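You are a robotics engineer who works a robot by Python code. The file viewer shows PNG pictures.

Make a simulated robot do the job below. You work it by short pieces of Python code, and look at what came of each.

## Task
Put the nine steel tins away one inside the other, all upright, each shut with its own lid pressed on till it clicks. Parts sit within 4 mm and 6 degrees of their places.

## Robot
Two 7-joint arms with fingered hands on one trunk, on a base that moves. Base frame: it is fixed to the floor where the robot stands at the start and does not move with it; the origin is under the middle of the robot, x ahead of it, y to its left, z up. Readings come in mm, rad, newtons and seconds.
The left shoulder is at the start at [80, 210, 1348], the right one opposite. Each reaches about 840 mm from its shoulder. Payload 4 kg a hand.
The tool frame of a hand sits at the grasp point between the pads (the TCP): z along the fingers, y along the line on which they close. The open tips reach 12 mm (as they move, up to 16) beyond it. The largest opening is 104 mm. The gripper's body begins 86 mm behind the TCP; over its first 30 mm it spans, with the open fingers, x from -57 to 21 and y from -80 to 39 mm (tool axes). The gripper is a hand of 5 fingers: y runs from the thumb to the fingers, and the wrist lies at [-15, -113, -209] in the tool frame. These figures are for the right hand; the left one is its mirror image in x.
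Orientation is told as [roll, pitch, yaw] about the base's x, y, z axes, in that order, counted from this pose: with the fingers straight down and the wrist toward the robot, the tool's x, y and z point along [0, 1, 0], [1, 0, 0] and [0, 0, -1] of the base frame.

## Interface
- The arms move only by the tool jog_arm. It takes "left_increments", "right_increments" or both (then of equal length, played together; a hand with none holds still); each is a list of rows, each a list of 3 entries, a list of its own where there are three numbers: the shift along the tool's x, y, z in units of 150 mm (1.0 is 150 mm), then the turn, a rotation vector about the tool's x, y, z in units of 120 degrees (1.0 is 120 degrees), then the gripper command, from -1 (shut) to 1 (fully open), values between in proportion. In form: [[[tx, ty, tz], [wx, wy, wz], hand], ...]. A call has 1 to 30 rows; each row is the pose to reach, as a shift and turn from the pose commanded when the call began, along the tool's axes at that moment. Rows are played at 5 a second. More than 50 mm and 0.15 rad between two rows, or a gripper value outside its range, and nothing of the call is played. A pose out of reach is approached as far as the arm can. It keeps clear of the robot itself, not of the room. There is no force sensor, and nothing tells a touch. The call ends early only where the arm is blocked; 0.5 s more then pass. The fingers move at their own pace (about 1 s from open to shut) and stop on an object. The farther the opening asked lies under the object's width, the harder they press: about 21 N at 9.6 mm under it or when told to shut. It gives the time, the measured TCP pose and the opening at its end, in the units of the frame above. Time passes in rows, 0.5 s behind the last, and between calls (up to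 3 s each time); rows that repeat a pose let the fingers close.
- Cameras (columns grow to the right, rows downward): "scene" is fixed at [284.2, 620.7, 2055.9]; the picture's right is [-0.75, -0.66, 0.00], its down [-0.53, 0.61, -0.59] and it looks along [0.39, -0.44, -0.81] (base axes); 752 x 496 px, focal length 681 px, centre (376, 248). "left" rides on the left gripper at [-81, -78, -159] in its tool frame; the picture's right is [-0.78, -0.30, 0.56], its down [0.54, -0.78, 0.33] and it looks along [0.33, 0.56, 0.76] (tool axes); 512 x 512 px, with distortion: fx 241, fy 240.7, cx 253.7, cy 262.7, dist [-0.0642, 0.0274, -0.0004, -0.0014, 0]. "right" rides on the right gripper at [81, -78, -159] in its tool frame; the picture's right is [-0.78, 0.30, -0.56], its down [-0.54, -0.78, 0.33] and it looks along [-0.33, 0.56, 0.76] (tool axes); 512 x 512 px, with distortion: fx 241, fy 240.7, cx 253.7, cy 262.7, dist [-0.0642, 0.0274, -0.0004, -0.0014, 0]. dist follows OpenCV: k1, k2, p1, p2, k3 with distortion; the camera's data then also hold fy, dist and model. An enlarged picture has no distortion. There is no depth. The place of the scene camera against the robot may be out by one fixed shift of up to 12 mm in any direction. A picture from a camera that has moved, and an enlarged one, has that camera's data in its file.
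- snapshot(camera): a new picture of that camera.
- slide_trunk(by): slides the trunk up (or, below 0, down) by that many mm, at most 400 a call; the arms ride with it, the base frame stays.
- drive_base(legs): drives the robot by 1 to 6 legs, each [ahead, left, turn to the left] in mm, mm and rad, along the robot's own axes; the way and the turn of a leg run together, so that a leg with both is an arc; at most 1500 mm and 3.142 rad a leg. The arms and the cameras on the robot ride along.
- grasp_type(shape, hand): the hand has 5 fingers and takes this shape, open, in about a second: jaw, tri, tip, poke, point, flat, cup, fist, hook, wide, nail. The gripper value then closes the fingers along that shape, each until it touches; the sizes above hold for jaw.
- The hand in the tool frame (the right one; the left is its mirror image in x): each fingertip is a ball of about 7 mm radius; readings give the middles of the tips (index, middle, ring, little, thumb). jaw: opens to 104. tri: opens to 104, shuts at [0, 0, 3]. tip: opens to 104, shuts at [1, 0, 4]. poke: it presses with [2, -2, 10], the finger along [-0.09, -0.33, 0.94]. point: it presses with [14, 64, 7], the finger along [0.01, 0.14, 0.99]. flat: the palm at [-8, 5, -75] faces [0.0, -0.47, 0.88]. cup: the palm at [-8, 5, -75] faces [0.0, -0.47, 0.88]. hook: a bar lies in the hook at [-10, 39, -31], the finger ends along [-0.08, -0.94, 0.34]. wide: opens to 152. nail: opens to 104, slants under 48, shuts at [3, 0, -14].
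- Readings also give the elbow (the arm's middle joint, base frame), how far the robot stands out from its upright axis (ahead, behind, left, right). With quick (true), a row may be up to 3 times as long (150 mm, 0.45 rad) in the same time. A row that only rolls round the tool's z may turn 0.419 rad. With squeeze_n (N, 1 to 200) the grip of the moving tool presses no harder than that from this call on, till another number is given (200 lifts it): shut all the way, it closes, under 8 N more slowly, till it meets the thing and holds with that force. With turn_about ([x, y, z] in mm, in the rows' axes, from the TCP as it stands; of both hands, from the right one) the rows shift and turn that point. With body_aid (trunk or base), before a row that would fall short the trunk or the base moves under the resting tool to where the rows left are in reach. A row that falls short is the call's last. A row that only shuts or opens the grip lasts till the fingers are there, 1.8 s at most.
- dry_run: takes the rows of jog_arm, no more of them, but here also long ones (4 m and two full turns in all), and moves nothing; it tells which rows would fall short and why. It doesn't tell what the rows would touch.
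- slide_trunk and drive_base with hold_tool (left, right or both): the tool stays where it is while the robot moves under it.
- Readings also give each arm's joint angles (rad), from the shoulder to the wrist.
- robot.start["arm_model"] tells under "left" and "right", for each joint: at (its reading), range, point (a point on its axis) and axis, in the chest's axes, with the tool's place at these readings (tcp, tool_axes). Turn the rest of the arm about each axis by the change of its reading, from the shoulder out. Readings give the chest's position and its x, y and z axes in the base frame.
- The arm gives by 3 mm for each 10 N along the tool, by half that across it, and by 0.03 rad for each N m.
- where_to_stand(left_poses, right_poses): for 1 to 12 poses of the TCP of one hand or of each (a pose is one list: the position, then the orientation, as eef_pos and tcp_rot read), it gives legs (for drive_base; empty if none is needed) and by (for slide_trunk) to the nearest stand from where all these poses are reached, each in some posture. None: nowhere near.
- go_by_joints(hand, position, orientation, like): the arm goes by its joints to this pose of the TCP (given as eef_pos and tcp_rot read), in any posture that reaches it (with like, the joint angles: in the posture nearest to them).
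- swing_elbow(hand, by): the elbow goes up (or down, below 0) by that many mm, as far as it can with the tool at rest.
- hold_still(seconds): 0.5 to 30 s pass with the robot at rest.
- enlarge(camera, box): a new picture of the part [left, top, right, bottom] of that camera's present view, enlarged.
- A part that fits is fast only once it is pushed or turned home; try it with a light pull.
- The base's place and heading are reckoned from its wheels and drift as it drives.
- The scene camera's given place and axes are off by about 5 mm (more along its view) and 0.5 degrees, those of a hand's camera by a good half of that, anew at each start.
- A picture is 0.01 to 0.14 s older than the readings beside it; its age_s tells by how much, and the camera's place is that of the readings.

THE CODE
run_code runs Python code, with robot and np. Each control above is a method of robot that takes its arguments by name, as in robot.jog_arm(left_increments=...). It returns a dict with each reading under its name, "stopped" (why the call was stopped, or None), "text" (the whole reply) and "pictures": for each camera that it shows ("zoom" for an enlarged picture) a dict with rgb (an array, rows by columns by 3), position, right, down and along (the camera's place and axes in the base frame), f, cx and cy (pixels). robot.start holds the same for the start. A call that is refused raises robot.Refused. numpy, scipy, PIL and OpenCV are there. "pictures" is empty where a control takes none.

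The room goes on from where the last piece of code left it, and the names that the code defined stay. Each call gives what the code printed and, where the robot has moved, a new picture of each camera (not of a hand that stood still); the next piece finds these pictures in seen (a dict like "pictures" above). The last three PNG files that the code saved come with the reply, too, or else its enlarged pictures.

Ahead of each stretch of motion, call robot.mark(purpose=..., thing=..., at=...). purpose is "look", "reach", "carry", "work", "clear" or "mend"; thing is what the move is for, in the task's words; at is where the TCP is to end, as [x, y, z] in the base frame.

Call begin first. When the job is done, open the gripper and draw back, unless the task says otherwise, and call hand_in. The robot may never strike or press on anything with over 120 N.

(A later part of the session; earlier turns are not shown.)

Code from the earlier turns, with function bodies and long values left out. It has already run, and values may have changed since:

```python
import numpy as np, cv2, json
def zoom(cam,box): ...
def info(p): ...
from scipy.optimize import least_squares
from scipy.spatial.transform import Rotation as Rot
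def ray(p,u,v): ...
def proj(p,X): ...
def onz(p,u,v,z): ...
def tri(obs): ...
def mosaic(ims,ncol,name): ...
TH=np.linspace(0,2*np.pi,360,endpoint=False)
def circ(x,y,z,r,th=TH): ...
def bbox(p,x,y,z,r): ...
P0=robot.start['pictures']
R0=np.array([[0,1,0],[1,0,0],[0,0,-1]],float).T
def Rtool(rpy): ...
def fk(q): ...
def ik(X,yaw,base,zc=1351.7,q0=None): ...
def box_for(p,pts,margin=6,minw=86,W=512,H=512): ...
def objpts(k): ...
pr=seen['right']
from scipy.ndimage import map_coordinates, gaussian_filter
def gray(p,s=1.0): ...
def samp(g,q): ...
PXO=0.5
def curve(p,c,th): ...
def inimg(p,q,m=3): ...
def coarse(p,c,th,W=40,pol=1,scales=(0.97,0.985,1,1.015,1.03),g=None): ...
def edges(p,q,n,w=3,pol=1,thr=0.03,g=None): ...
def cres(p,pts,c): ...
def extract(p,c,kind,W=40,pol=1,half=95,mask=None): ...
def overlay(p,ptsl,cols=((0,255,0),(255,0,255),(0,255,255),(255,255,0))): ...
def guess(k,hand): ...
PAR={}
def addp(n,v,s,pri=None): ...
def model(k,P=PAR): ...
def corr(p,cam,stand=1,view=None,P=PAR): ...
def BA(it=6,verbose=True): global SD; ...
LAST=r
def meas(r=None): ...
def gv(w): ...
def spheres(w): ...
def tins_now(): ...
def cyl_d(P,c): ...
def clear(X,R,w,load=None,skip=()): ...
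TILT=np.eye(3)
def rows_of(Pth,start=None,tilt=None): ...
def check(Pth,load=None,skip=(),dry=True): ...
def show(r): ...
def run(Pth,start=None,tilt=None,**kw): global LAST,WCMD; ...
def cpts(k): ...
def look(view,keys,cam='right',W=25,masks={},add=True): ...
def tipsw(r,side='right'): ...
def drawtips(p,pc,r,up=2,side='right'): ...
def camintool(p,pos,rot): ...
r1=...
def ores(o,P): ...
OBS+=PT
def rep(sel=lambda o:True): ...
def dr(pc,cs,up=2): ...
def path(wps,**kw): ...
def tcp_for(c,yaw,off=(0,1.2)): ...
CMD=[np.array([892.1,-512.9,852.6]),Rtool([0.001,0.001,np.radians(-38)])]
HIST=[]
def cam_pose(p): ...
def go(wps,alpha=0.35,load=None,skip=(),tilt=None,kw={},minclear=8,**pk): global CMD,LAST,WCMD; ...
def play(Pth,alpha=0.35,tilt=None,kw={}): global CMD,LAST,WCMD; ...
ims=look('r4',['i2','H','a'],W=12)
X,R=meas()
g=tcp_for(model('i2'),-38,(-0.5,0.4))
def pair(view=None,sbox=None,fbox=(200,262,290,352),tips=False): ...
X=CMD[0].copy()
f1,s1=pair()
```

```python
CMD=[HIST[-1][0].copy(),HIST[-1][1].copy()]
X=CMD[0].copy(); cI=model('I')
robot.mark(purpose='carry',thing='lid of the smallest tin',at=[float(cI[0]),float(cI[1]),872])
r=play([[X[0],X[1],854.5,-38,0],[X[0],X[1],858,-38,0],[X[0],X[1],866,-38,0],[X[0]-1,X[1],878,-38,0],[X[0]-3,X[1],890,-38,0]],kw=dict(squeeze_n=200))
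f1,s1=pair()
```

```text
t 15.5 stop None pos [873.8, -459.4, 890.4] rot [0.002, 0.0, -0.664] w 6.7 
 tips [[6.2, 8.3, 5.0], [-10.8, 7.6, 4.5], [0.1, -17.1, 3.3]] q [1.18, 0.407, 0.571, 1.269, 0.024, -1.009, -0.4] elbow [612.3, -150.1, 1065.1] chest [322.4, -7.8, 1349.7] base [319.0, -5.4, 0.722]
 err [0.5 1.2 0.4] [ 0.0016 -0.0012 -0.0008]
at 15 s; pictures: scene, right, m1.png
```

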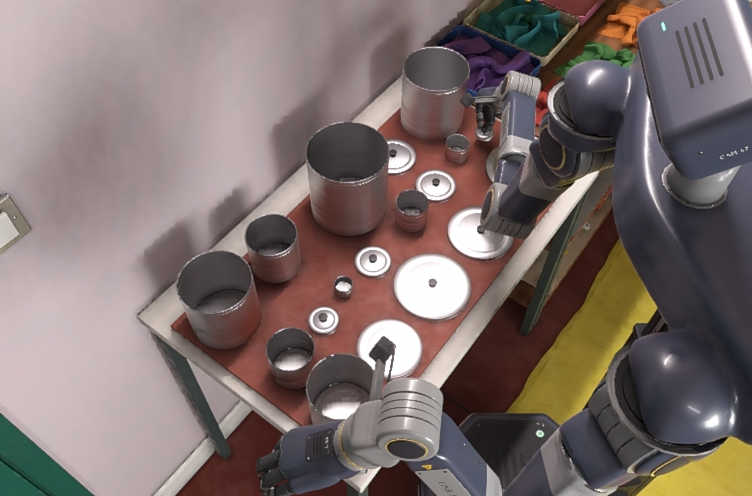

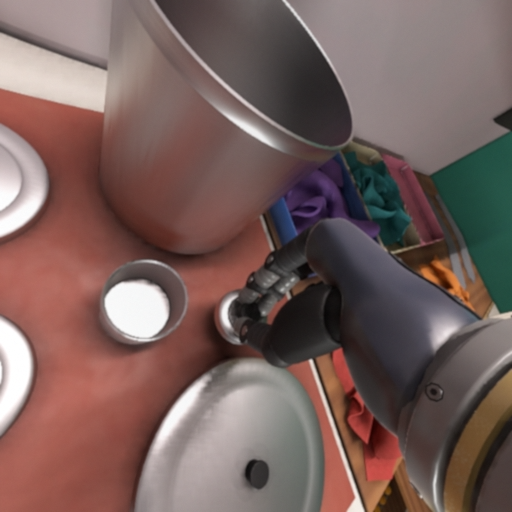

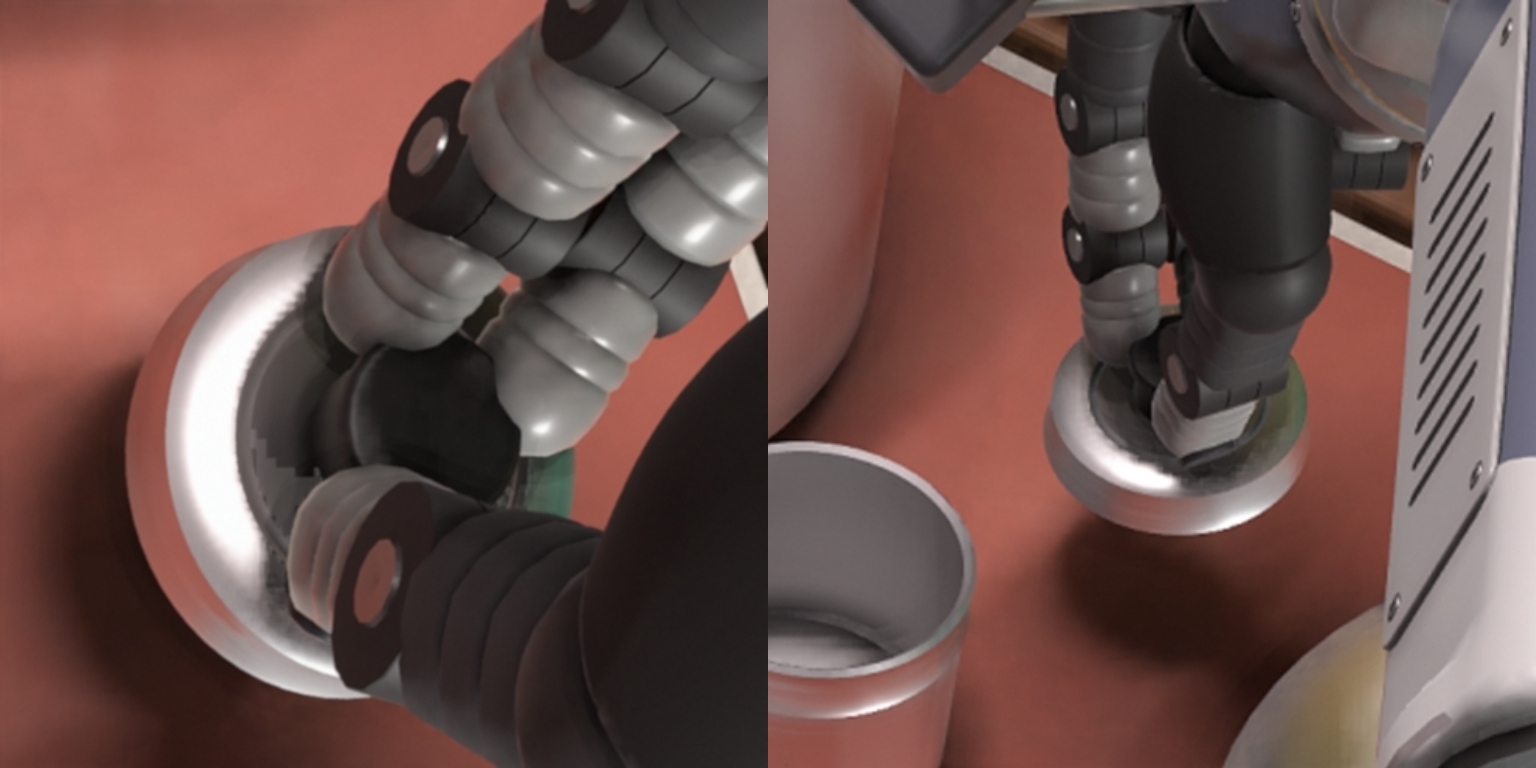

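```python
def redness(p,s=1.0):
    a=gaussian_filter(p['rgb'].astype(float),(s,s,0)); return 255*(a[:,:,0]-a[:,:,1])/(a[:,:,0]+a[:,:,1]+30)
def edges2(p,q,n,w,mode,thr=None):
    s=np.arange(-w,w+.01,0.25); Q=q[:,None]+s[None,:,None]*n[:,None]-PXO; dn=0.9*n[:,None]
    if mode=='red':
        g=redness(p,1.2); d=samp(g,Q+dn)-samp(g,Q-dn); thr=thr or 4
    elif mode=='any':
        a=gaussian_filter(p['rgb'].astype(float),(1.2,1.2,0)); d=np.sqrt(sum((samp(a[:,:,c],Q+dn)-samp(a[:,:,c],Q-dn))**2 for c in range(3))); thr=thr or 5
    elif mode=='valley':
        g=gaussian_filter(p['rgb'][:,:,1].astype(float),1.5); d=samp(g,Q+4*dn)+samp(g,Q-4*dn)-2*samp(g,Q); thr=thr or 8
    j=d.argmax(1); i=np.arange(len(q)); ok=(j>0)&(j<len(s)-1)&(d[i,j]>thr)&inimg(p,q)
    return (q+s[j][:,None]*n)[ok]
def toobj(pc,X,R):
    q=dict(pc); q.update(position=R.T@(pc['position']-X),right=R.T@pc['right'],down=R.T@pc['down'],along=R.T@pc['along']); return q
def arc(pc,side,half,n=60):
    a0=np.arctan2(pc['position'][1],pc['position'][0])+(0 if side=='near' else np.pi); return a0+np.radians(np.linspace(-half,half,n))
# lid frame: origin at the knob top
data={}
for o in OBS:
    if o['k'][0].islower() and o['k']!='pt':
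        pc=toobj(corr(o['p'],o['cam'],o['stand'],o['view']),model(o['k'])[:3],np.eye(3)); k=o['k'][0]; Rr=22.7+8.5*'ihgfedcba'.index(k)
        if o['view'] in('r4',) and k=='a': continue
        sc_=pc['f']/np.linalg.norm(pc['position']); w=max(3,1.6*sc_)
        d=data.setdefault(k,dict(top=[],bot=[]))
        q,n=curve(pc,(0,0,-12.5,Rr-0.3),TH[::4]); d['top'].append((pc,edges2(pc,q,n,w,'red'),sc_))
        q,n=curve(pc,(0,0,-22,Rr),arc(pc,'near',70)); d['bot'].append((pc,edges2(pc,q,n,w,'any'),sc_))
LP={}
for k in 'ihgfedcba':
    Rr=22.7+8.5*'ihgfedcba'.index(k); out=[]
    for nm,z in(('top',-12.5),('bot',-22)):
        f=lambda v:np.concatenate([cres(pc,pts,(0,0,v[0],v[1]))/s for pc,pts,s in data[k][nm] if len(pts)>3])
        s_=least_squares(f,[z,Rr],loss='cauchy',f_scale=0.15); out+=[s_.x.round(2),np.median(np.abs(s_.fun)).round(2),len(s_.fun)]
    print(k,Rr,out); LP[k]=out
ims=[overlay(t[0],[t[1],b[1]])[:496,:752] for t,b in zip(data['i']['top'],data['i']['bot'])]+[overlay(t[0],[t[1],b[1]]) for t,b in zip(data['g']['top'],data['g']['bot'])]
mosaic([i[:,120:632] if i.shape[1]>600 else i for i in ims],3,'m1.png')
```

```text
i 22.7 [array([-12.4 ,  22.52]), np.float64(0.1), 435, array([-21.08,  23.69]), np.float64(0.25), 253]
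h 31.2 [array([-12.79,  31.21]), np.float64(0.12), 360, array([-23.5 ,  30.62]), np.float64(0.36), 193]
g 39.7 [array([-12.38,  39.72]), np.float64(0.14), 360, array([-21.27,  40.35]), np.float64(0.23), 154]
f 48.2 [array([-12.41,  48.12]), np.float64(0.07), 169, array([-20.6 ,  49.36]), np.float64(0.14), 58]
e 56.7 [array([-12.24,  56.71]), np.float64(0.11), 143, array([-21.51,  57.33]), np.float64(0.26), 76]
d 65.2 [array([-12.7 ,  65.31]), np.float64(0.12), 213, array([-24.91,  64.6 ]), np.float64(0.35), 136]
c 73.7 [array([-12.35,  73.67]), np.float64(0.08), 180, array([-20.95,  74.58]), np.float64(0.08), 67]
b 82.2 [array([-12.36,  82.26]), np.float64(0.11), 270, array([-21.04,  82.99]), np.float64(0.15), 108]
a 90.7 [array([-12.47,  90.57]), np.float64(0.07), 80, array([-21.1 ,  91.57]), np.float64(0.1), 47]
at 15 s; pictures: m1.png
```

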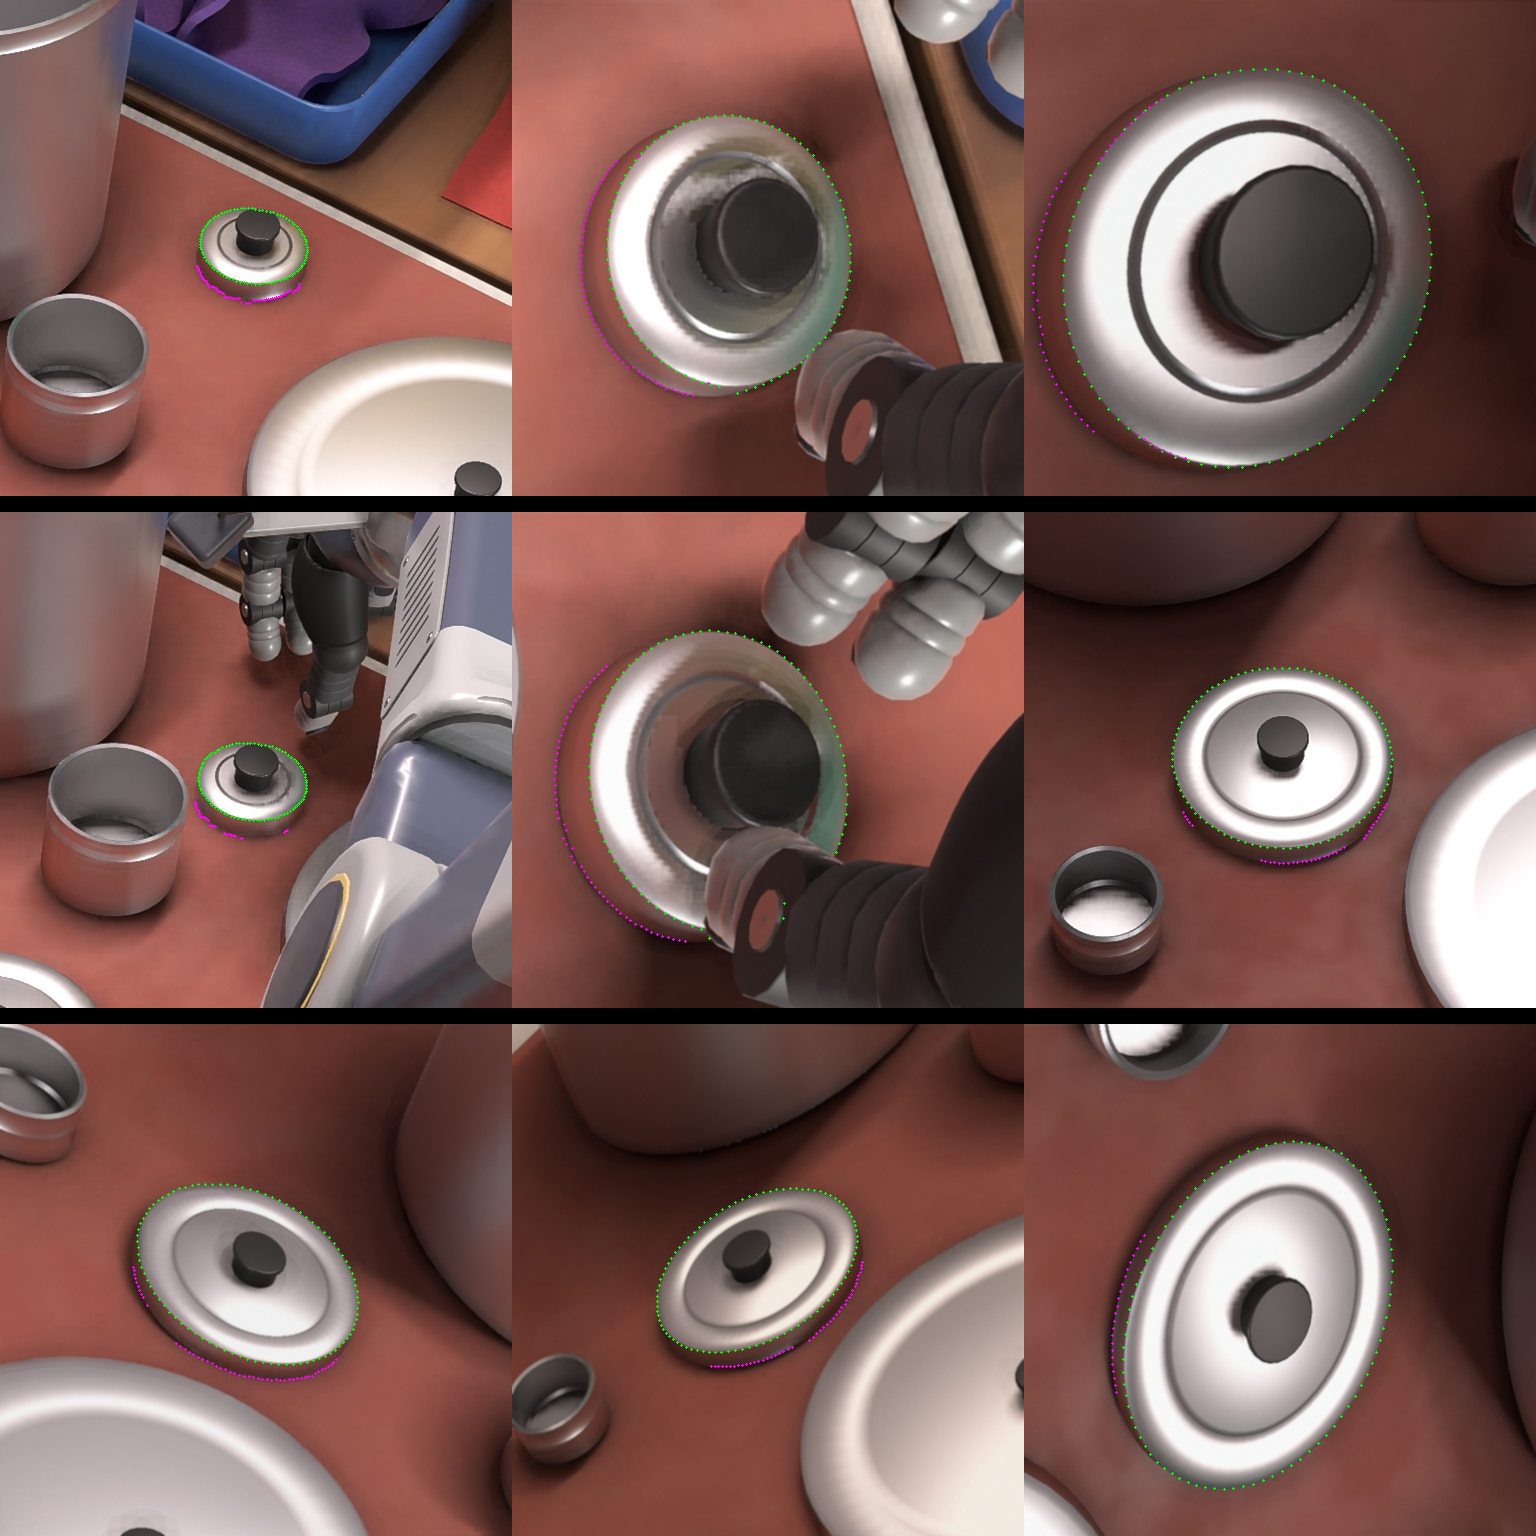

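```python
CT=[]
def add_ct(p,r):
    X,R=meas(r); t,Rc=cam_pose(p); CT.append((R.T@(t-X),R.T@Rc))
add_ct(P0['right'],robot.start); add_ct(pr,r1); add_ct(seen['right'],LAST)
CT.append((np.array([80,-77.9,-159.9]),np.array([-0.7765,0.2962,-0.5563,-0.5345,-0.7769,0.3325,-0.3337,0.5554,0.7616]).reshape(3,3).T))
def ct():
    t=np.mean([c[0] for c in CT],0); U,_,V=np.linalg.svd(np.mean([c[1] for c in CT],0)); return t,U@V
def tool_from_cam(p):
    t,Rc=cam_pose(p); tt,Rt=ct(); R=Rc@Rt.T; return t-R@tt,R
def intool(p):
    tt,Rt=ct(); q=dict(p); q.update(position=tt,right=Rt[:,0],down=Rt[:,1],along=Rt[:,2]); return corr(q,'right')
RL=lambda k:22.6+8.5*'ihgfedcba'.index(k[0].lower())
FL=np.diag([1.,-1,-1])
def lidframe(v): return np.array(v[:3]),Rot.from_rotvec([v[3],v[4],0]).as_matrix()@FL
def fit_held(k,v0,box=None,scene=True,wins=(3.0,1.5,0.8,0.6),usebot=True):
    Rr=RL(k); pic=intool(seen['right']); X0,R0_=lidframe(v0)
    if box is None: box=box_for(pic,np.r_[circ(0,0,-12,Rr),circ(0,0,-22,Rr)]@R0_.T+X0,8)
    p=zoom('right',box); pt=intool(p); v=np.array(list(v0[:5])+[0,0,0],float)
    views=[(pt,False)]
    if scene:
        Xt,Rt=tool_from_cam(seen['right']); ps_=corr(seen['scene'],'scene')
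        p2=zoom('scene',box_for(ps_,(np.r_[circ(0,0,-12,Rr),circ(0,0,-22,Rr)]@R0_.T+X0)@Rt.T+Xt,4,84,752,496)); views.append((toobj(corr(p2,'scene'),Xt,Rt),True))
    def cams(v):
        X,R=lidframe(v); return [toobj(q,X+(v[5:8] if sc_ else 0),R) for q,sc_ in views]
    for wm in wins:
        E=[]
        for pc in cams(v):
            s=pc['f']/np.linalg.norm(pc['position']); w=max(2.5,wm*s)
            q,n=curve(pc,(0,0,-12.4,Rr),TH[::2]); a=edges2(pc,q,n,w,'red')
            q,n=curve(pc,(0,0,-21.5,Rr+.6),arc(pc,'near',60,40)); b=edges2(pc,q,n,w,'any') if usebot else np.zeros((0,2))
            E.append((a,b,s))
        def f(v):
            out=[(v[5:8])*0.15,(v[:3]-v0[:3])*0.01,(v[3:5]-v0[3:5])*0.5]
            for pc,(a,b,s) in zip(cams(v),E):
                if len(a)>3: out.append(cres(pc,a,(0,0,-12.4,Rr))/s)
                if len(b)>3: out.append(0.4*cres(pc,b,(0,0,-21.5,Rr+.6))/s)
            return np.concatenate(out)
        s_=least_squares(f,v,loss='cauchy',f_scale=0.12*wm/0.6,x_scale=[1,1,1,.02,.02,1,1,1]); v=s_.x
    X,R=lidframe(v); ims=[]
    for pc,(a,b,s) in zip(cams(v),E):
        e=cres(pc,a,(0,0,-12.4,Rr))/s if len(a)>3 else np.zeros(len(a)); print('  inliers',(np.abs(e)<0.3).sum(),'of',len(a),'rms',np.sqrt(np.mean(e[np.abs(e)<0.3]**2)).round(2))
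        im=overlay(pc,[a[np.abs(e)<0.3],b,proj(pc,circ(0,0,0,9.3,TH[::12])),a[np.abs(e)>=0.3]]); ims.append(im[:,120:632] if im.shape[1]>600 else im)
    print('knob top in tool',v[:3].round(2),'tilt deg',np.degrees(v[3:5]).round(2),'scene shift',v[5:].round(1),'skirt centre',(X+R@[0,0,-21.5]).round(2))
    return v[:5],ims
print(ct()[0]); print(tool_from_cam(seen['right'])[0],LAST['right_eef_pos'])
vi,ims=fit_held('i',np.array([-2,-3,3,0,0.]))
vi2,ims2=fit_held('i',vi,scene=False)
mosaic(ims+ims2,3,'m1.png')
```

```text
[  80.7388751   -78.76746083 -159.69399298]
[ 872.60195755 -459.35027353  889.30666438] [873.8, -459.4, 890.4]
  inliers 84 of 84 rms 0.05
  inliers 100 of 110 rms 0.12
knob top in tool [-1.88 -1.54  3.45] tilt deg [-2.65 -6.07] scene shift [-4.3 11.6 11.2] skirt centre [-4.15 -0.55 24.81]
  inliers 85 of 86 rms 0.06
knob top in tool [-1.67 -1.83  2.57] tilt deg [-2.05 -5.35] scene shift [0. 0. 0.] skirt centre [-3.68 -1.06 23.96]
at 15 s; pictures: m1.png
```

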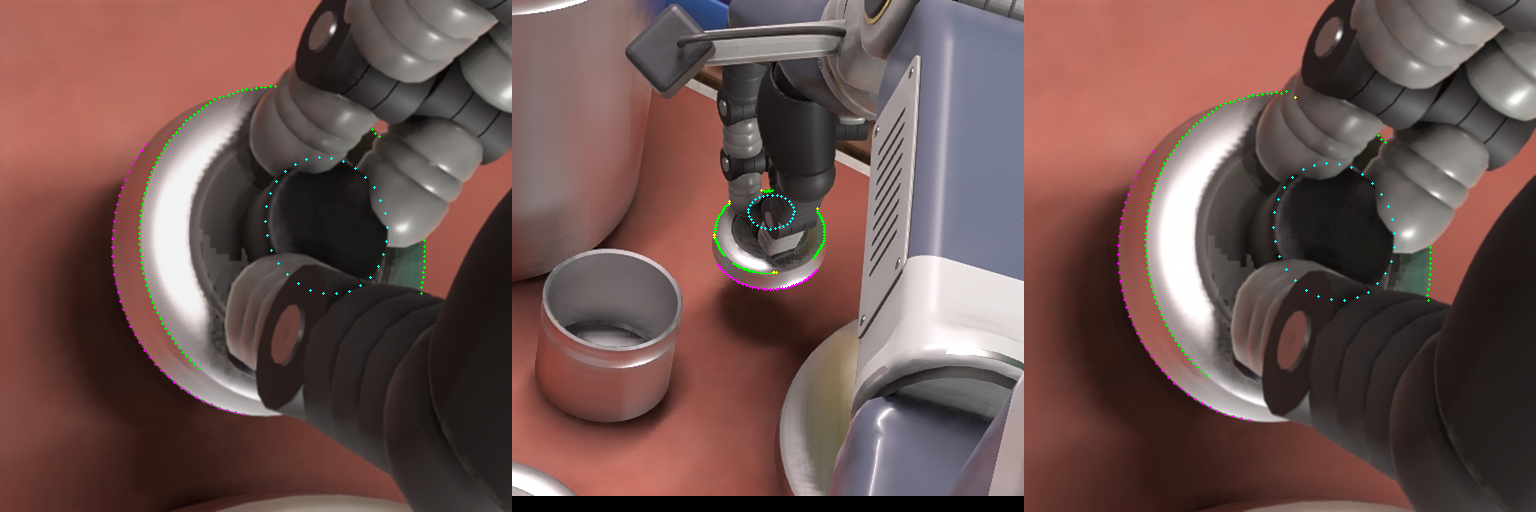

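```python
import inspect
_src=None
def held_tilt(v): return Rot.from_rotvec([v[3],v[4],0]).as_matrix().T
def tcp_place(v,xy,yaw,zknob):
    # TCP that puts the levelled lid's axis on xy, its knob top at zknob
    R=Rtool([0,0,np.radians(yaw)])@held_tilt(v); return np.array([xy[0],xy[1],zknob])-R@np.array(v[:3])
def rows_of(Pth,start=None,tilt=None):
    X,R=start or meas(); rows=[]; n=len(Pth); T1=TILT if tilt is None else tilt
    y0=Rot.from_matrix(R@R0.T).as_euler('xyz')[2]; T0=Rtool([0,0,y0]).T@R
    dv=Rot.from_matrix(T0.T@T1).as_rotvec(); m=max(1,min(n,max(int(n*0.6),int(np.ceil(np.linalg.norm(dv)/0.03)))))
    for i,(x,y,z,yaw,w) in enumerate(Pth):
        Rt=Rtool([0,0,np.radians(yaw)])@T0@Rot.from_rotvec(dv*min(1,(i+1)/m)).as_matrix()
        rows.append([[float(a) for a in R.T@(np.array([x,y,z])-X)/150],[float(a) for a in Rot.from_matrix(R.T@Rt).as_rotvec()/np.radians(120)],gv(w)])
    return rows
vh=(vi+vi2)/2; TILT=held_tilt(vh); cI=model('I'); print(cI)
t=tcp_place(vh,cI,25,cI[2]+21.5+24); print(t)
r=go([[830,-410,925,-33,0],[780,-160,950,-5,0],[t[0]-15,t[1]-40,t[2]+18,21,0],[*t,25,0]],load=(24,25),skip=('I',))
f1,s1=pair(fbox=(180,262,290,372))
```

```text
[833.12302491  79.77617377 853.59826865  18.00965986]
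[834.1397337   81.87273359 902.19630294]
16 rows; least clearance (18, 'H', 'load') at [ 864. -452.  898.  -37.    0.]
t 19.1 stop None pos [833.5, 82.4, 901.7] rot [0.096, 0.041, 0.441] w 5.7 
 tips [[7.2, 5.3, 4.6], [-10.0, 8.1, 4.4], [-3.6, -16.9, 2.3]] q [0.529, -0.042, -0.264, 1.756, 0.063, -1.105, 0.037] elbow [487.4, -122.7, 1048.6] chest [321.5, -7.6, 1351.1] base [319.1, -5.4, 0.722]
 err [-0.6  0.5 -0.5] [-0.0034 -0.0016  0.0028]
at 19 s; pictures: scene, right, m1.png
```

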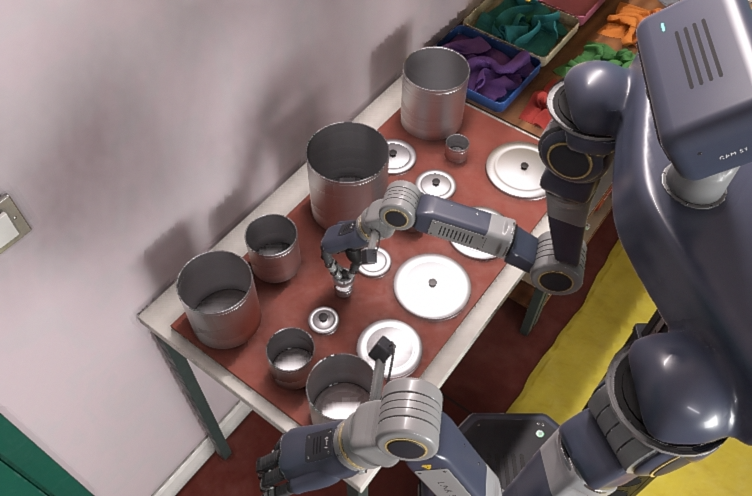

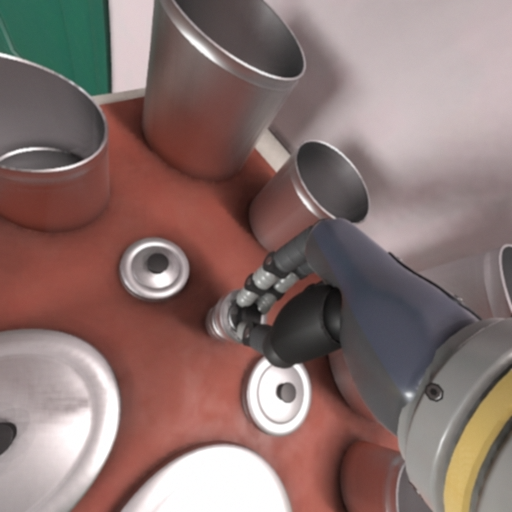

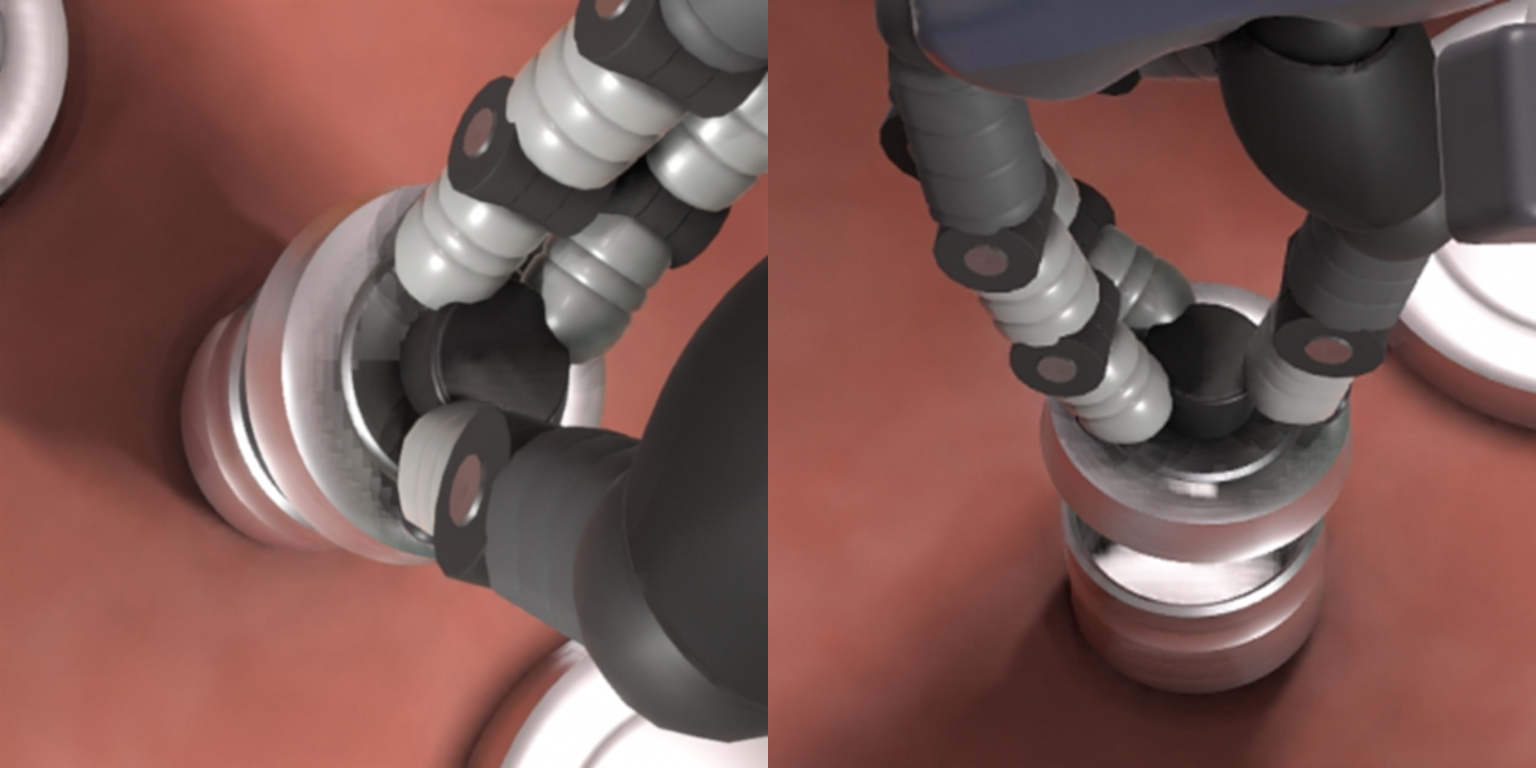

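```python
add_ct(seen['right'],LAST)
ims=look('r5',['h','g','F','C','E'],W=12)
BA(2); rep(lambda o:o['view']=='r5'); print(PAR['r5'].round(4),model('I'))
_fh=fit_held
def fit_held(k,v0,box=None,scene=True,wins=(3.0,1.5,0.8,0.6),usebot=True,sw=0.8,mode='red'):
    Rr=RL(k); pic=intool(seen['right']); X0,R0_=lidframe(v0); v0=np.array(v0,float)
    if box is None: box=box_for(pic,np.r_[circ(0,0,-12,Rr),circ(0,0,-22,Rr)]@R0_.T+X0,8)
    p=zoom('right',box); pt=intool(p); v=np.array(list(v0[:5])+[0,0,0],float)
    views=[(pt,False)]
    if scene:
        Xt,Rt=toolpose(); ps_=corr(seen['scene'],'scene')
        p2=zoom('scene',box_for(ps_,(np.r_[circ(0,0,-12,Rr),circ(0,0,-22,Rr)]@R0_.T+X0)@Rt.T+Xt,4,84,752,496)); views.append((toobj(corr(p2,'scene'),Xt,Rt),True))
    def cams(v):
        X,R=lidframe(v); return [toobj(q,X+(v[5:8] if sc_ else 0),R) for q,sc_ in views]
    for wm in wins:
        E=[]
        for pc in cams(v):
            s=pc['f']/np.linalg.norm(pc['position']); w=max(2.5,wm*s)
            q,n=curve(pc,(0,0,-12.4,Rr),TH[::2]); a=edges2(pc,q,n,w,mode)
            q,n=curve(pc,(0,0,-21.5,Rr+.6),arc(pc,'near',60,40)); b=edges2(pc,q,n,w,'any') if usebot else np.zeros((0,2))
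            E.append((a,b,s))
        def f(v):
            out=[(v[:3]-v0[:3])*0.02,(v[3:5]-v0[3:5])*0.5]
            for pc,(a,b,s) in zip(cams(v),E):
                if len(a)>3: out.append(cres(pc,a,(0,0,-12.4,Rr))/s)
                if len(b)>3: out.append(0.5*cres(pc,b,(0,0,-21.5,Rr+.6))/s)
            e=np.concatenate(out); c=0.12*wm/0.6
            return np.r_[np.sign(e)*c*np.sqrt(np.log1p((e/c)**2)),v[5:8]*sw*0.3]
        s_=least_squares(f,v,x_scale=[1,1,1,.02,.02,1,1,1]); v=s_.x
    X,R=lidframe(v); ims=[]
    for pc,(a,b,s) in zip(cams(v),E):
        e=cres(pc,a,(0,0,-12.4,Rr))/s if len(a)>3 else np.zeros(len(a)); print('  inliers',(np.abs(e)<0.3).sum(),'of',len(a),'rms',np.sqrt(np.mean(e[np.abs(e)<0.3]**2)).round(2))
        im=overlay(pc,[a[np.abs(e)<0.3],b,proj(pc,circ(0,0,0,9.3,TH[::12])),a[np.abs(e)>=0.3]]); ims.append(im[:,120:632] if im.shape[1]>600 else im)
    Xt,Rt=toolpose(); ax=Rt@R@[0,0,1]
    print('knob top in tool',v[:3].round(2),'tilt deg',np.degrees(v[3:5]).round(2),'scene shift',v[5:].round(1),'| world skirt centre',(Xt+Rt@(X+R@[0,0,-21.5])).round(2),'axis deg',np.degrees(ax[:2]).round(1))
    return v[:5],ims
VIEW='r5'
def toolpose():
    # tool pose from the hand camera's place, with this view's fitted correction
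    X,R=tool_from_cam(seen['right'])
    if VIEW in PAR:
        d=PAR[VIEW]; t=seen['right']['position']; Rv=Rot.from_rotvec(d[3:]).as_matrix(); X=t+d[:3]+Rv@(X-t); R=Rv@R
    return X,R
print(toolpose()[0],LAST['right_eef_pos'])
vi,i2_=fit_held('i',np.array([-3.6,-3,3,vh[3],vh[4]]))
vi2,i3_=fit_held('i',vi,scene=False)
mosaic(i2_+i3_+ims,4,'m1.png')
```

```text
r5 h 49 [812.5 162.9 850.5   9.4] model [811.3 163.4 850.5   9.3] 0.2
r5 g 50 [834.2 -12.6 850.5   9.3] model [833.2 -12.9 850.5   9.3] 0.19
r5 F 67 [782.7 275.3 912.7  43.4] model [781.5 276.6 912.7  43.4] 0.52
r5 C 70 [966.1 288.9 970.9  68.3] model [964.4 290.2 970.9  69. ] 0.53
r5 E 114 [991.1 125.7 931.9  51.6] model [990.5 126.5 931.9  51.8] 0.3
geo [853.5362  19.5656  18.0818   8.4723 850.1969   9.2944] +- [1.0897 0.075  0.0979 0.0232 1.0564 0.0264]
scene [ 5.9205 -1.9371  1.5229 -0.0077  0.0045 -0.0082] +- [1.349  0.9921 1.4665 0.0006 0.0008 0.001 ]
right [-2.1878 -1.7051  1.8503 -0.0013  0.0002 -0.003 ] +- [0.4762 0.481  0.9996 0.0011 0.001  0.0011]
left [ 3.1675  3.5176  2.2411 -0.0011 -0.0009  0.0022] +- [0.9821 0.9492 1.0215 0.0019 0.0017 0.002 ]
st0 [-2.6378 -0.6505  0.0014] +- [0.8153 1.2249 0.0017]
r5h:0.43 r5g:0.46 r5F:0.55 r5C:0.63 r5E:0.39
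[-0.6961  0.5167  0.2703 -0.0016 -0.0005  0.0007] [833.84179646  79.83061039 853.37946025  18.0113852 ]
[832.61072122  82.36138194 900.490669  ] [833.5, 82.4, 901.7]
  inliers 95 of 97 rms 0.07
  inliers 111 of 118 rms 0.11
knob top in tool [-3.16 -2.75  3.74] tilt deg [-6.7 -0.4] scene shift [-0.6  0.1  0. ] | world skirt centre [831.84  81.01 875.23] axis deg [-1.8 -6.4]
  inliers 94 of 96 rms 0.07
knob top in tool [-3.1  -2.69  3.74] tilt deg [-6.22 -0.83] scene shift [0. 0. 0.] | world skirt centre [831.78  80.87 875.2 ] axis deg [-1.6 -5.8]
at 19 s; pictures: none, as the robot has not moved
```

```python
vh=(vi+vi2)/2; TILT=held_tilt(vh); cI=model('I')
t=tcp_place(vh,cI,25,cI[2]+21.5+6); print(t,CMD[0])
r=go([[*t,25,0]],step=6,nmin=5,skip=('I',),kw=dict(squeeze_n=10))
```

```text
[835.36374995  83.95402615 884.32359131] [833.9158269   82.05727684 902.02259691]
5 rows; least clearance (52, 'E', 5) at [835.  84. 886.  25.   0.]
t 20.4 stop None pos [834.0, 82.3, 882.8] rot [0.008, 0.117, 0.438] w 6.7 
 tips [[8.5, 6.2, 4.5], [-8.8, 8.3, 4.3], [-1.1, -18.1, 3.0]] q [0.487, 0.021, -0.304, 1.672, -0.045, -1.162, 0.113] elbow [500.5, -121.0, 1050.5] chest [321.4, -7.7, 1351.1] base [319.0, -5.4, 0.722]
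 err [-1.4 -1.7 -1.5] [-0.0043  0.0027  0.0014]
at 20 s; pictures: scene, right
```

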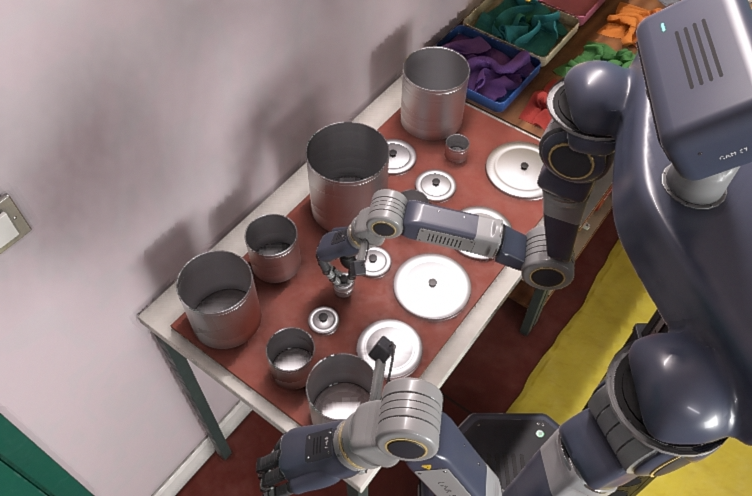

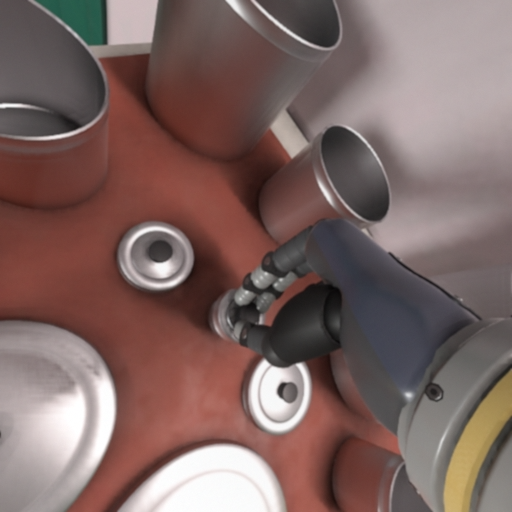

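```python
add_ct(seen['right'],LAST)
VIEW='r6'
ims=look(VIEW,['h','g','E'],W=8)
BA(2,False); print(PAR[VIEW].round(4),model('I'))
print(toolpose()[0],LAST['right_eef_pos'])
vi,i2_=fit_held('i',vh)
vi2,i3_=fit_held('i',vi,scene=False)
f1,s1=pair(fbox=(190,272,280,362))
mosaic(i2_+i3_,3,'m2.png')
```

```text
r6 h 50 [811.1 164.6 850.2   9.4] model [812.1 163.5 850.2   9.3] 0.18
r6 g 50 [832.8 -11.6 850.2   9.4] model [833.9 -12.8 850.2   9.3] 0.18
r6 E 120 [990.4 127.  931.9  51.8] model [991.1 126.3 931.9  51.9] 0.4
[ 0.5124 -0.5068 -0.3038 -0.0016 -0.001   0.0006] [833.74384091  79.93109845 853.32023895  18.01827227]
[834.36210816  84.18272785 883.10821972] [834.0, 82.3, 882.8]
  inliers 97 of 97 rms 0.08
  inliers 105 of 114 rms 0.11
knob top in tool [-1.04 -2.55  3.44] tilt deg [-4.08 -1.05] scene shift [-0.1 -0.1  0.1] | world skirt centre [831.38  81.39 858.5 ] axis deg [2.  1.7]
  inliers 96 of 97 rms 0.06
knob top in tool [-1.1  -2.51  3.62] tilt deg [-4.32 -1.09] scene shift [0. 0. 0.] | world skirt centre [831.51  81.37 858.32] axis deg [1.8 1.6]
at 20 s; pictures: m1.png, m2.png
```

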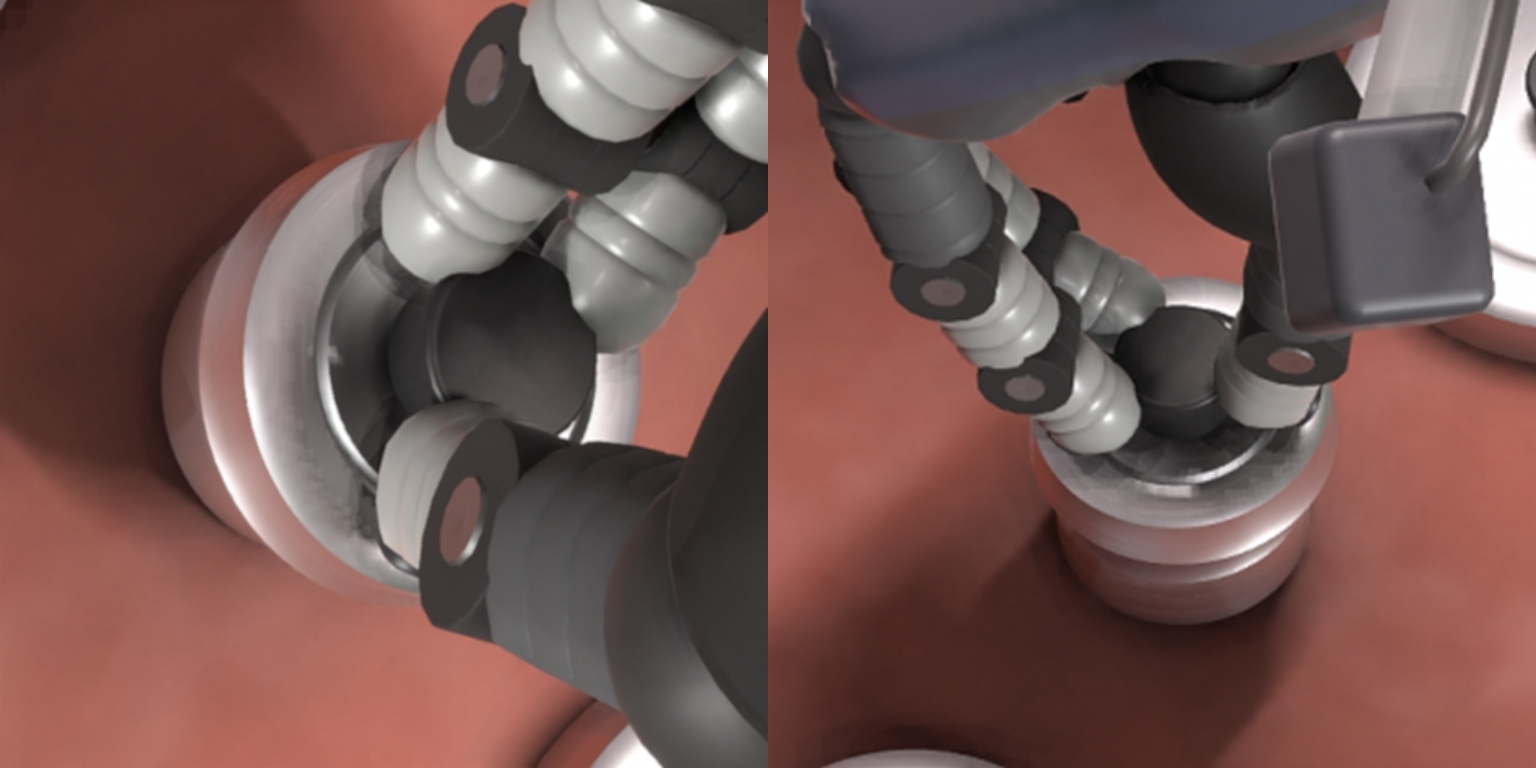

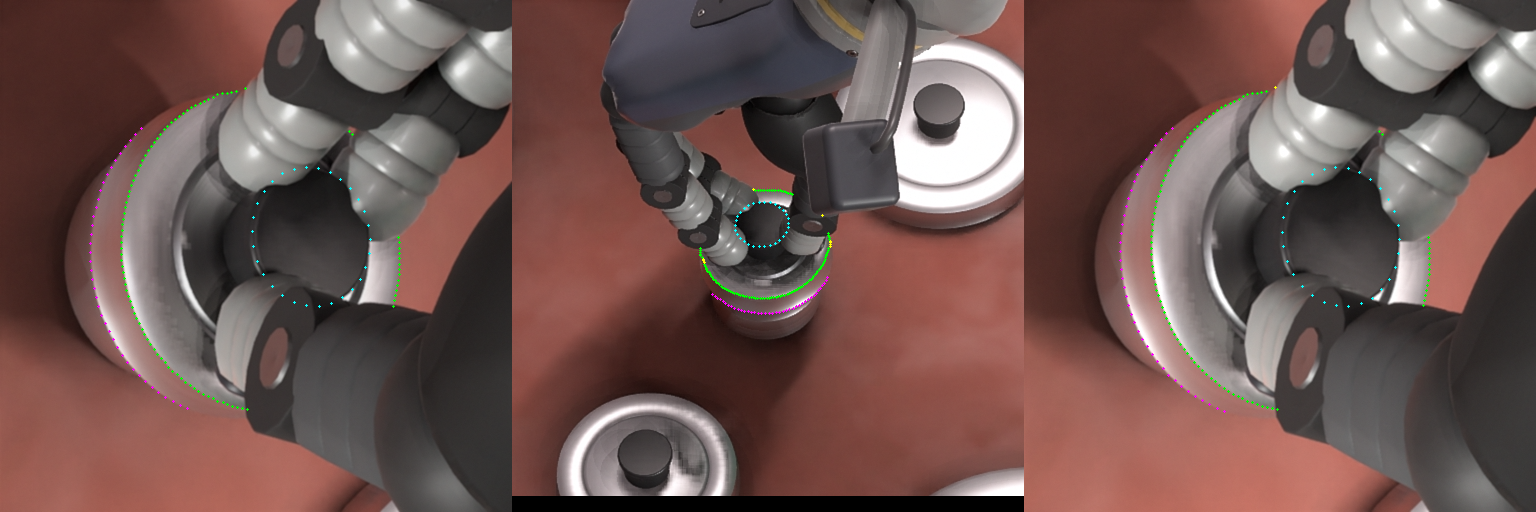

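```python
vh=(vi+vi2)/2; TILT=held_tilt(vh); cI=model('I')
Xt,Rt=toolpose(); print(CMD[0],Xt); CMD=[0.3*CMD[0]+0.7*Xt,Rt]
robot.mark(purpose='work',thing='lid of the smallest tin',at=[float(cI[0]),float(cI[1]),868])
t=tcp_place(vh,cI,25,cI[2]+21.5); print(t)
r=play([[*(CMD[0]*0.4+t*0.6)[:2],t[2]+4.5,25,0],[t[0],t[1],t[2]+3.5,25,0],[t[0],t[1],t[2]+2,25,0],[t[0],t[1],t[2],25,0],[t[0],t[1],t[2]-2,25,0],[t[0],t[1],t[2]-4,25,0]],alpha=0)
```

```text
[834.88643747  83.375117   883.79033435] [834.36210816  84.18272785 883.10821972]
[835.84014517  82.01625025 878.17481434]
t 22.1 stop None pos [836.5, 81.3, 874.7] rot [0.023, 0.075, 0.437] w 6.2 
 tips [[8.5, 6.2, 4.5], [-8.8, 8.3, 4.3], [-1.1, -18.1, 3.0]] q [0.499, -0.017, -0.288, 1.662, -0.031, -1.07, 0.086] elbow [491.3, -121.5, 1049.7] chest [321.5, -7.7, 1351.1] base [319.0, -5.4, 0.722]
 err [ 0.7 -0.7  0.5] [ 0.0031  0.0034 -0.0003]
at 22 s; pictures: scene, right
```

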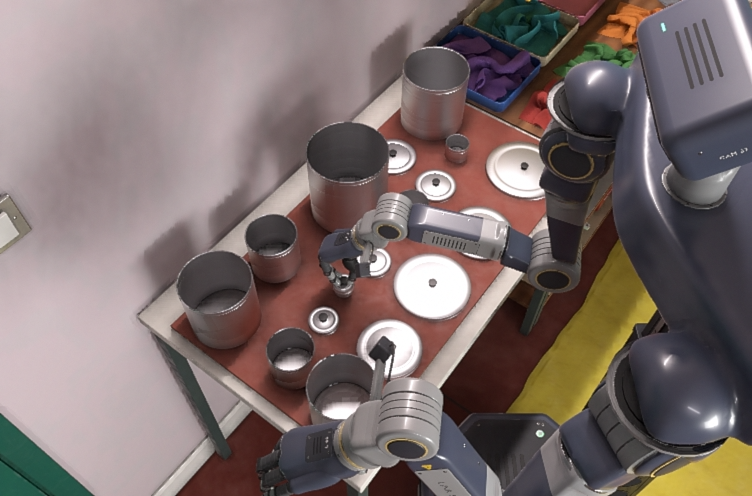

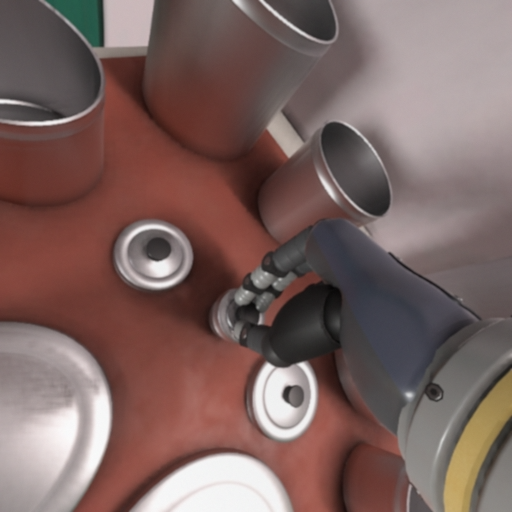

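```python
NV=7
def newview(keys,W=8,show=False):
    global VIEW,NV
    add_ct(seen['right'],LAST); VIEW='r%d'%NV; NV+=1
    import io,contextlib
    with contextlib.redirect_stdout(io.StringIO()) as so:
        ims=look(VIEW,keys,W=W)
    if show: print(so.getvalue())
    BA(2,False); rep(lambda o:o['view']==VIEW); print(VIEW,PAR[VIEW].round(4),'tool',toolpose()[0].round(1),'read',LAST['right_eef_pos'],'cmd',CMD[0].round(1))
    return ims
ims=newview(['h','g','E'])
vi,i2_=fit_held('i',vh); print(model('I'))
f1,s1=pair(fbox=(190,272,280,362))
```

```text
r7h:0.48 r7g:0.31 r7E:0.52
r7 [-0.2525  0.9735 -0.932   0.0007 -0.0003  0.0016] tool [836.2  81.8 874.1] read [836.5, 81.3, 874.7] cmd [835.8  82.  874.2]
  inliers 98 of 98 rms 0.07
  inliers 111 of 116 rms 0.11
knob top in tool [-0.87 -2.7   3.67] tilt deg [-4.73 -0.58] scene shift [-0.1  0.   0. ] | world skirt centre [833.89  80.16 849.17] axis deg [-0.2 -0.9]
[833.73959745  79.75959315 853.53901926  18.0079993 ]
at 22 s; pictures: m1.png
```

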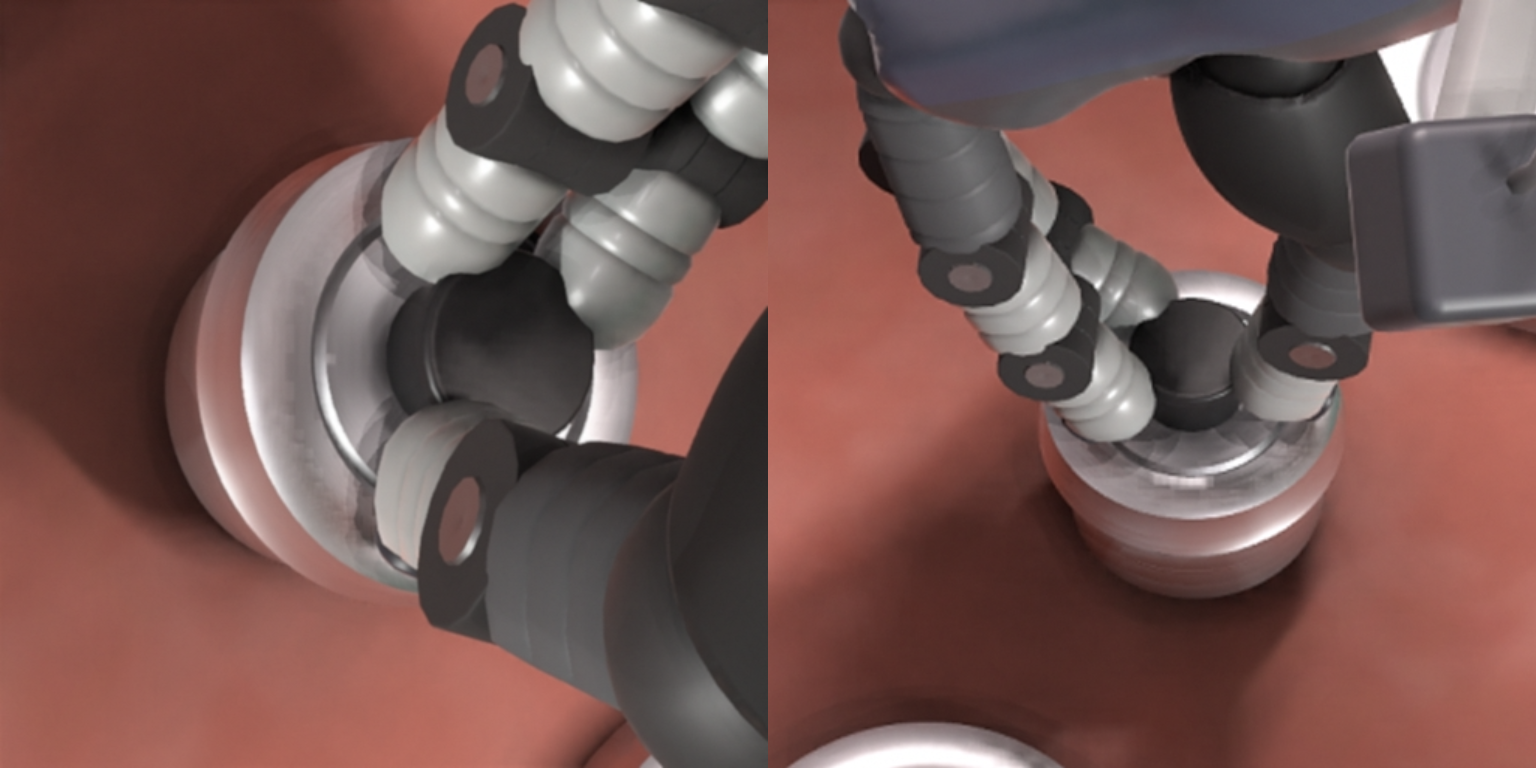

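```python
X=CMD[0].copy()
r=play([[X[0],X[1],z,25,0] for z in (872,870,868,866,864,863,863)],alpha=0)
```

```text
t 23.5 stop None pos [837.4, 82.5, 870.5] rot [0.021, 0.062, 0.437] w 7.4 
 tips [[9.6, 5.5, 5.4], [-8.9, 7.3, 3.7], [0.0, -19.3, 3.1]] q [0.497, -0.017, -0.286, 1.644, -0.031, -1.042, 0.087] elbow [491.3, -121.5, 1049.7] chest [319.4, -8.9, 1349.9] base [319.0, -5.4, 0.722]
 err [1.6 0.5 7.5] [ 0.0068 -0.0093 -0.0002]
at 24 s; pictures: scene, right
```

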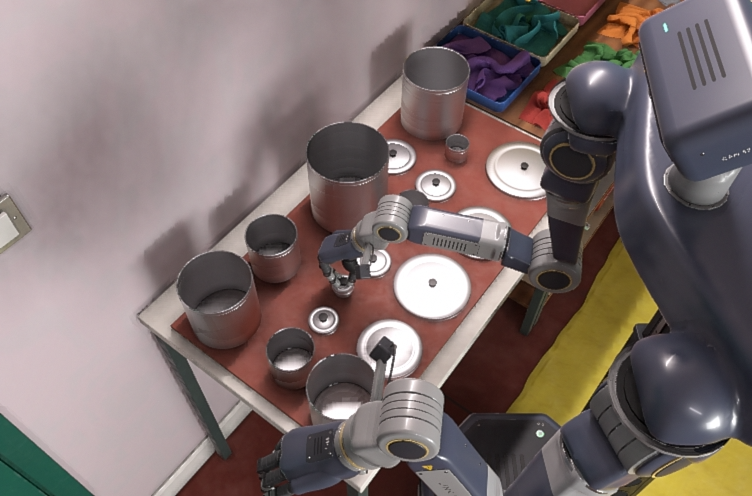

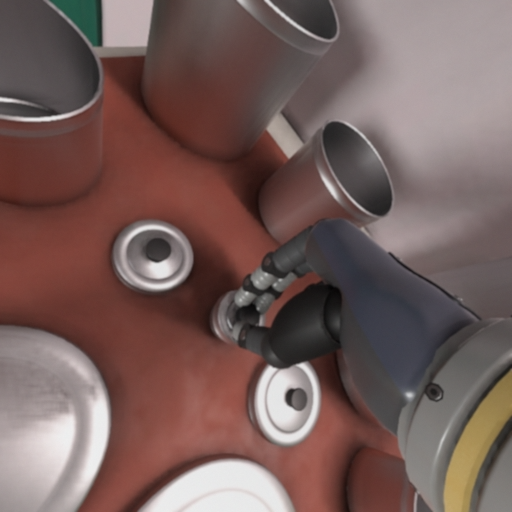

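```python
ims=newview(['h','g','E'])
vi,i2_=fit_held('i',vi); print(model('I'))
f1,s1=pair(fbox=(190,272,280,362))
```

```text
r8h:0.36 r8g:0.33 r8E:0.52
r8 [-1.162   0.2182  0.5377  0.0001 -0.002   0.0002] tool [837.8  82.8 870.3] read [837.4, 82.5, 870.5] cmd [835.8  82.  863. ]
  inliers 95 of 96 rms 0.07
  inliers 109 of 113 rms 0.12
knob top in tool [-0.81 -3.73  2.35] tilt deg [-2.08 -1.42] scene shift [-0.1 -0.   0.1] | world skirt centre [834.17  80.15 846.68] axis deg [1.2 0.7]
[833.94910943  79.77478379 853.47913407  18.0093253 ]
at 24 s; pictures: m1.png
```

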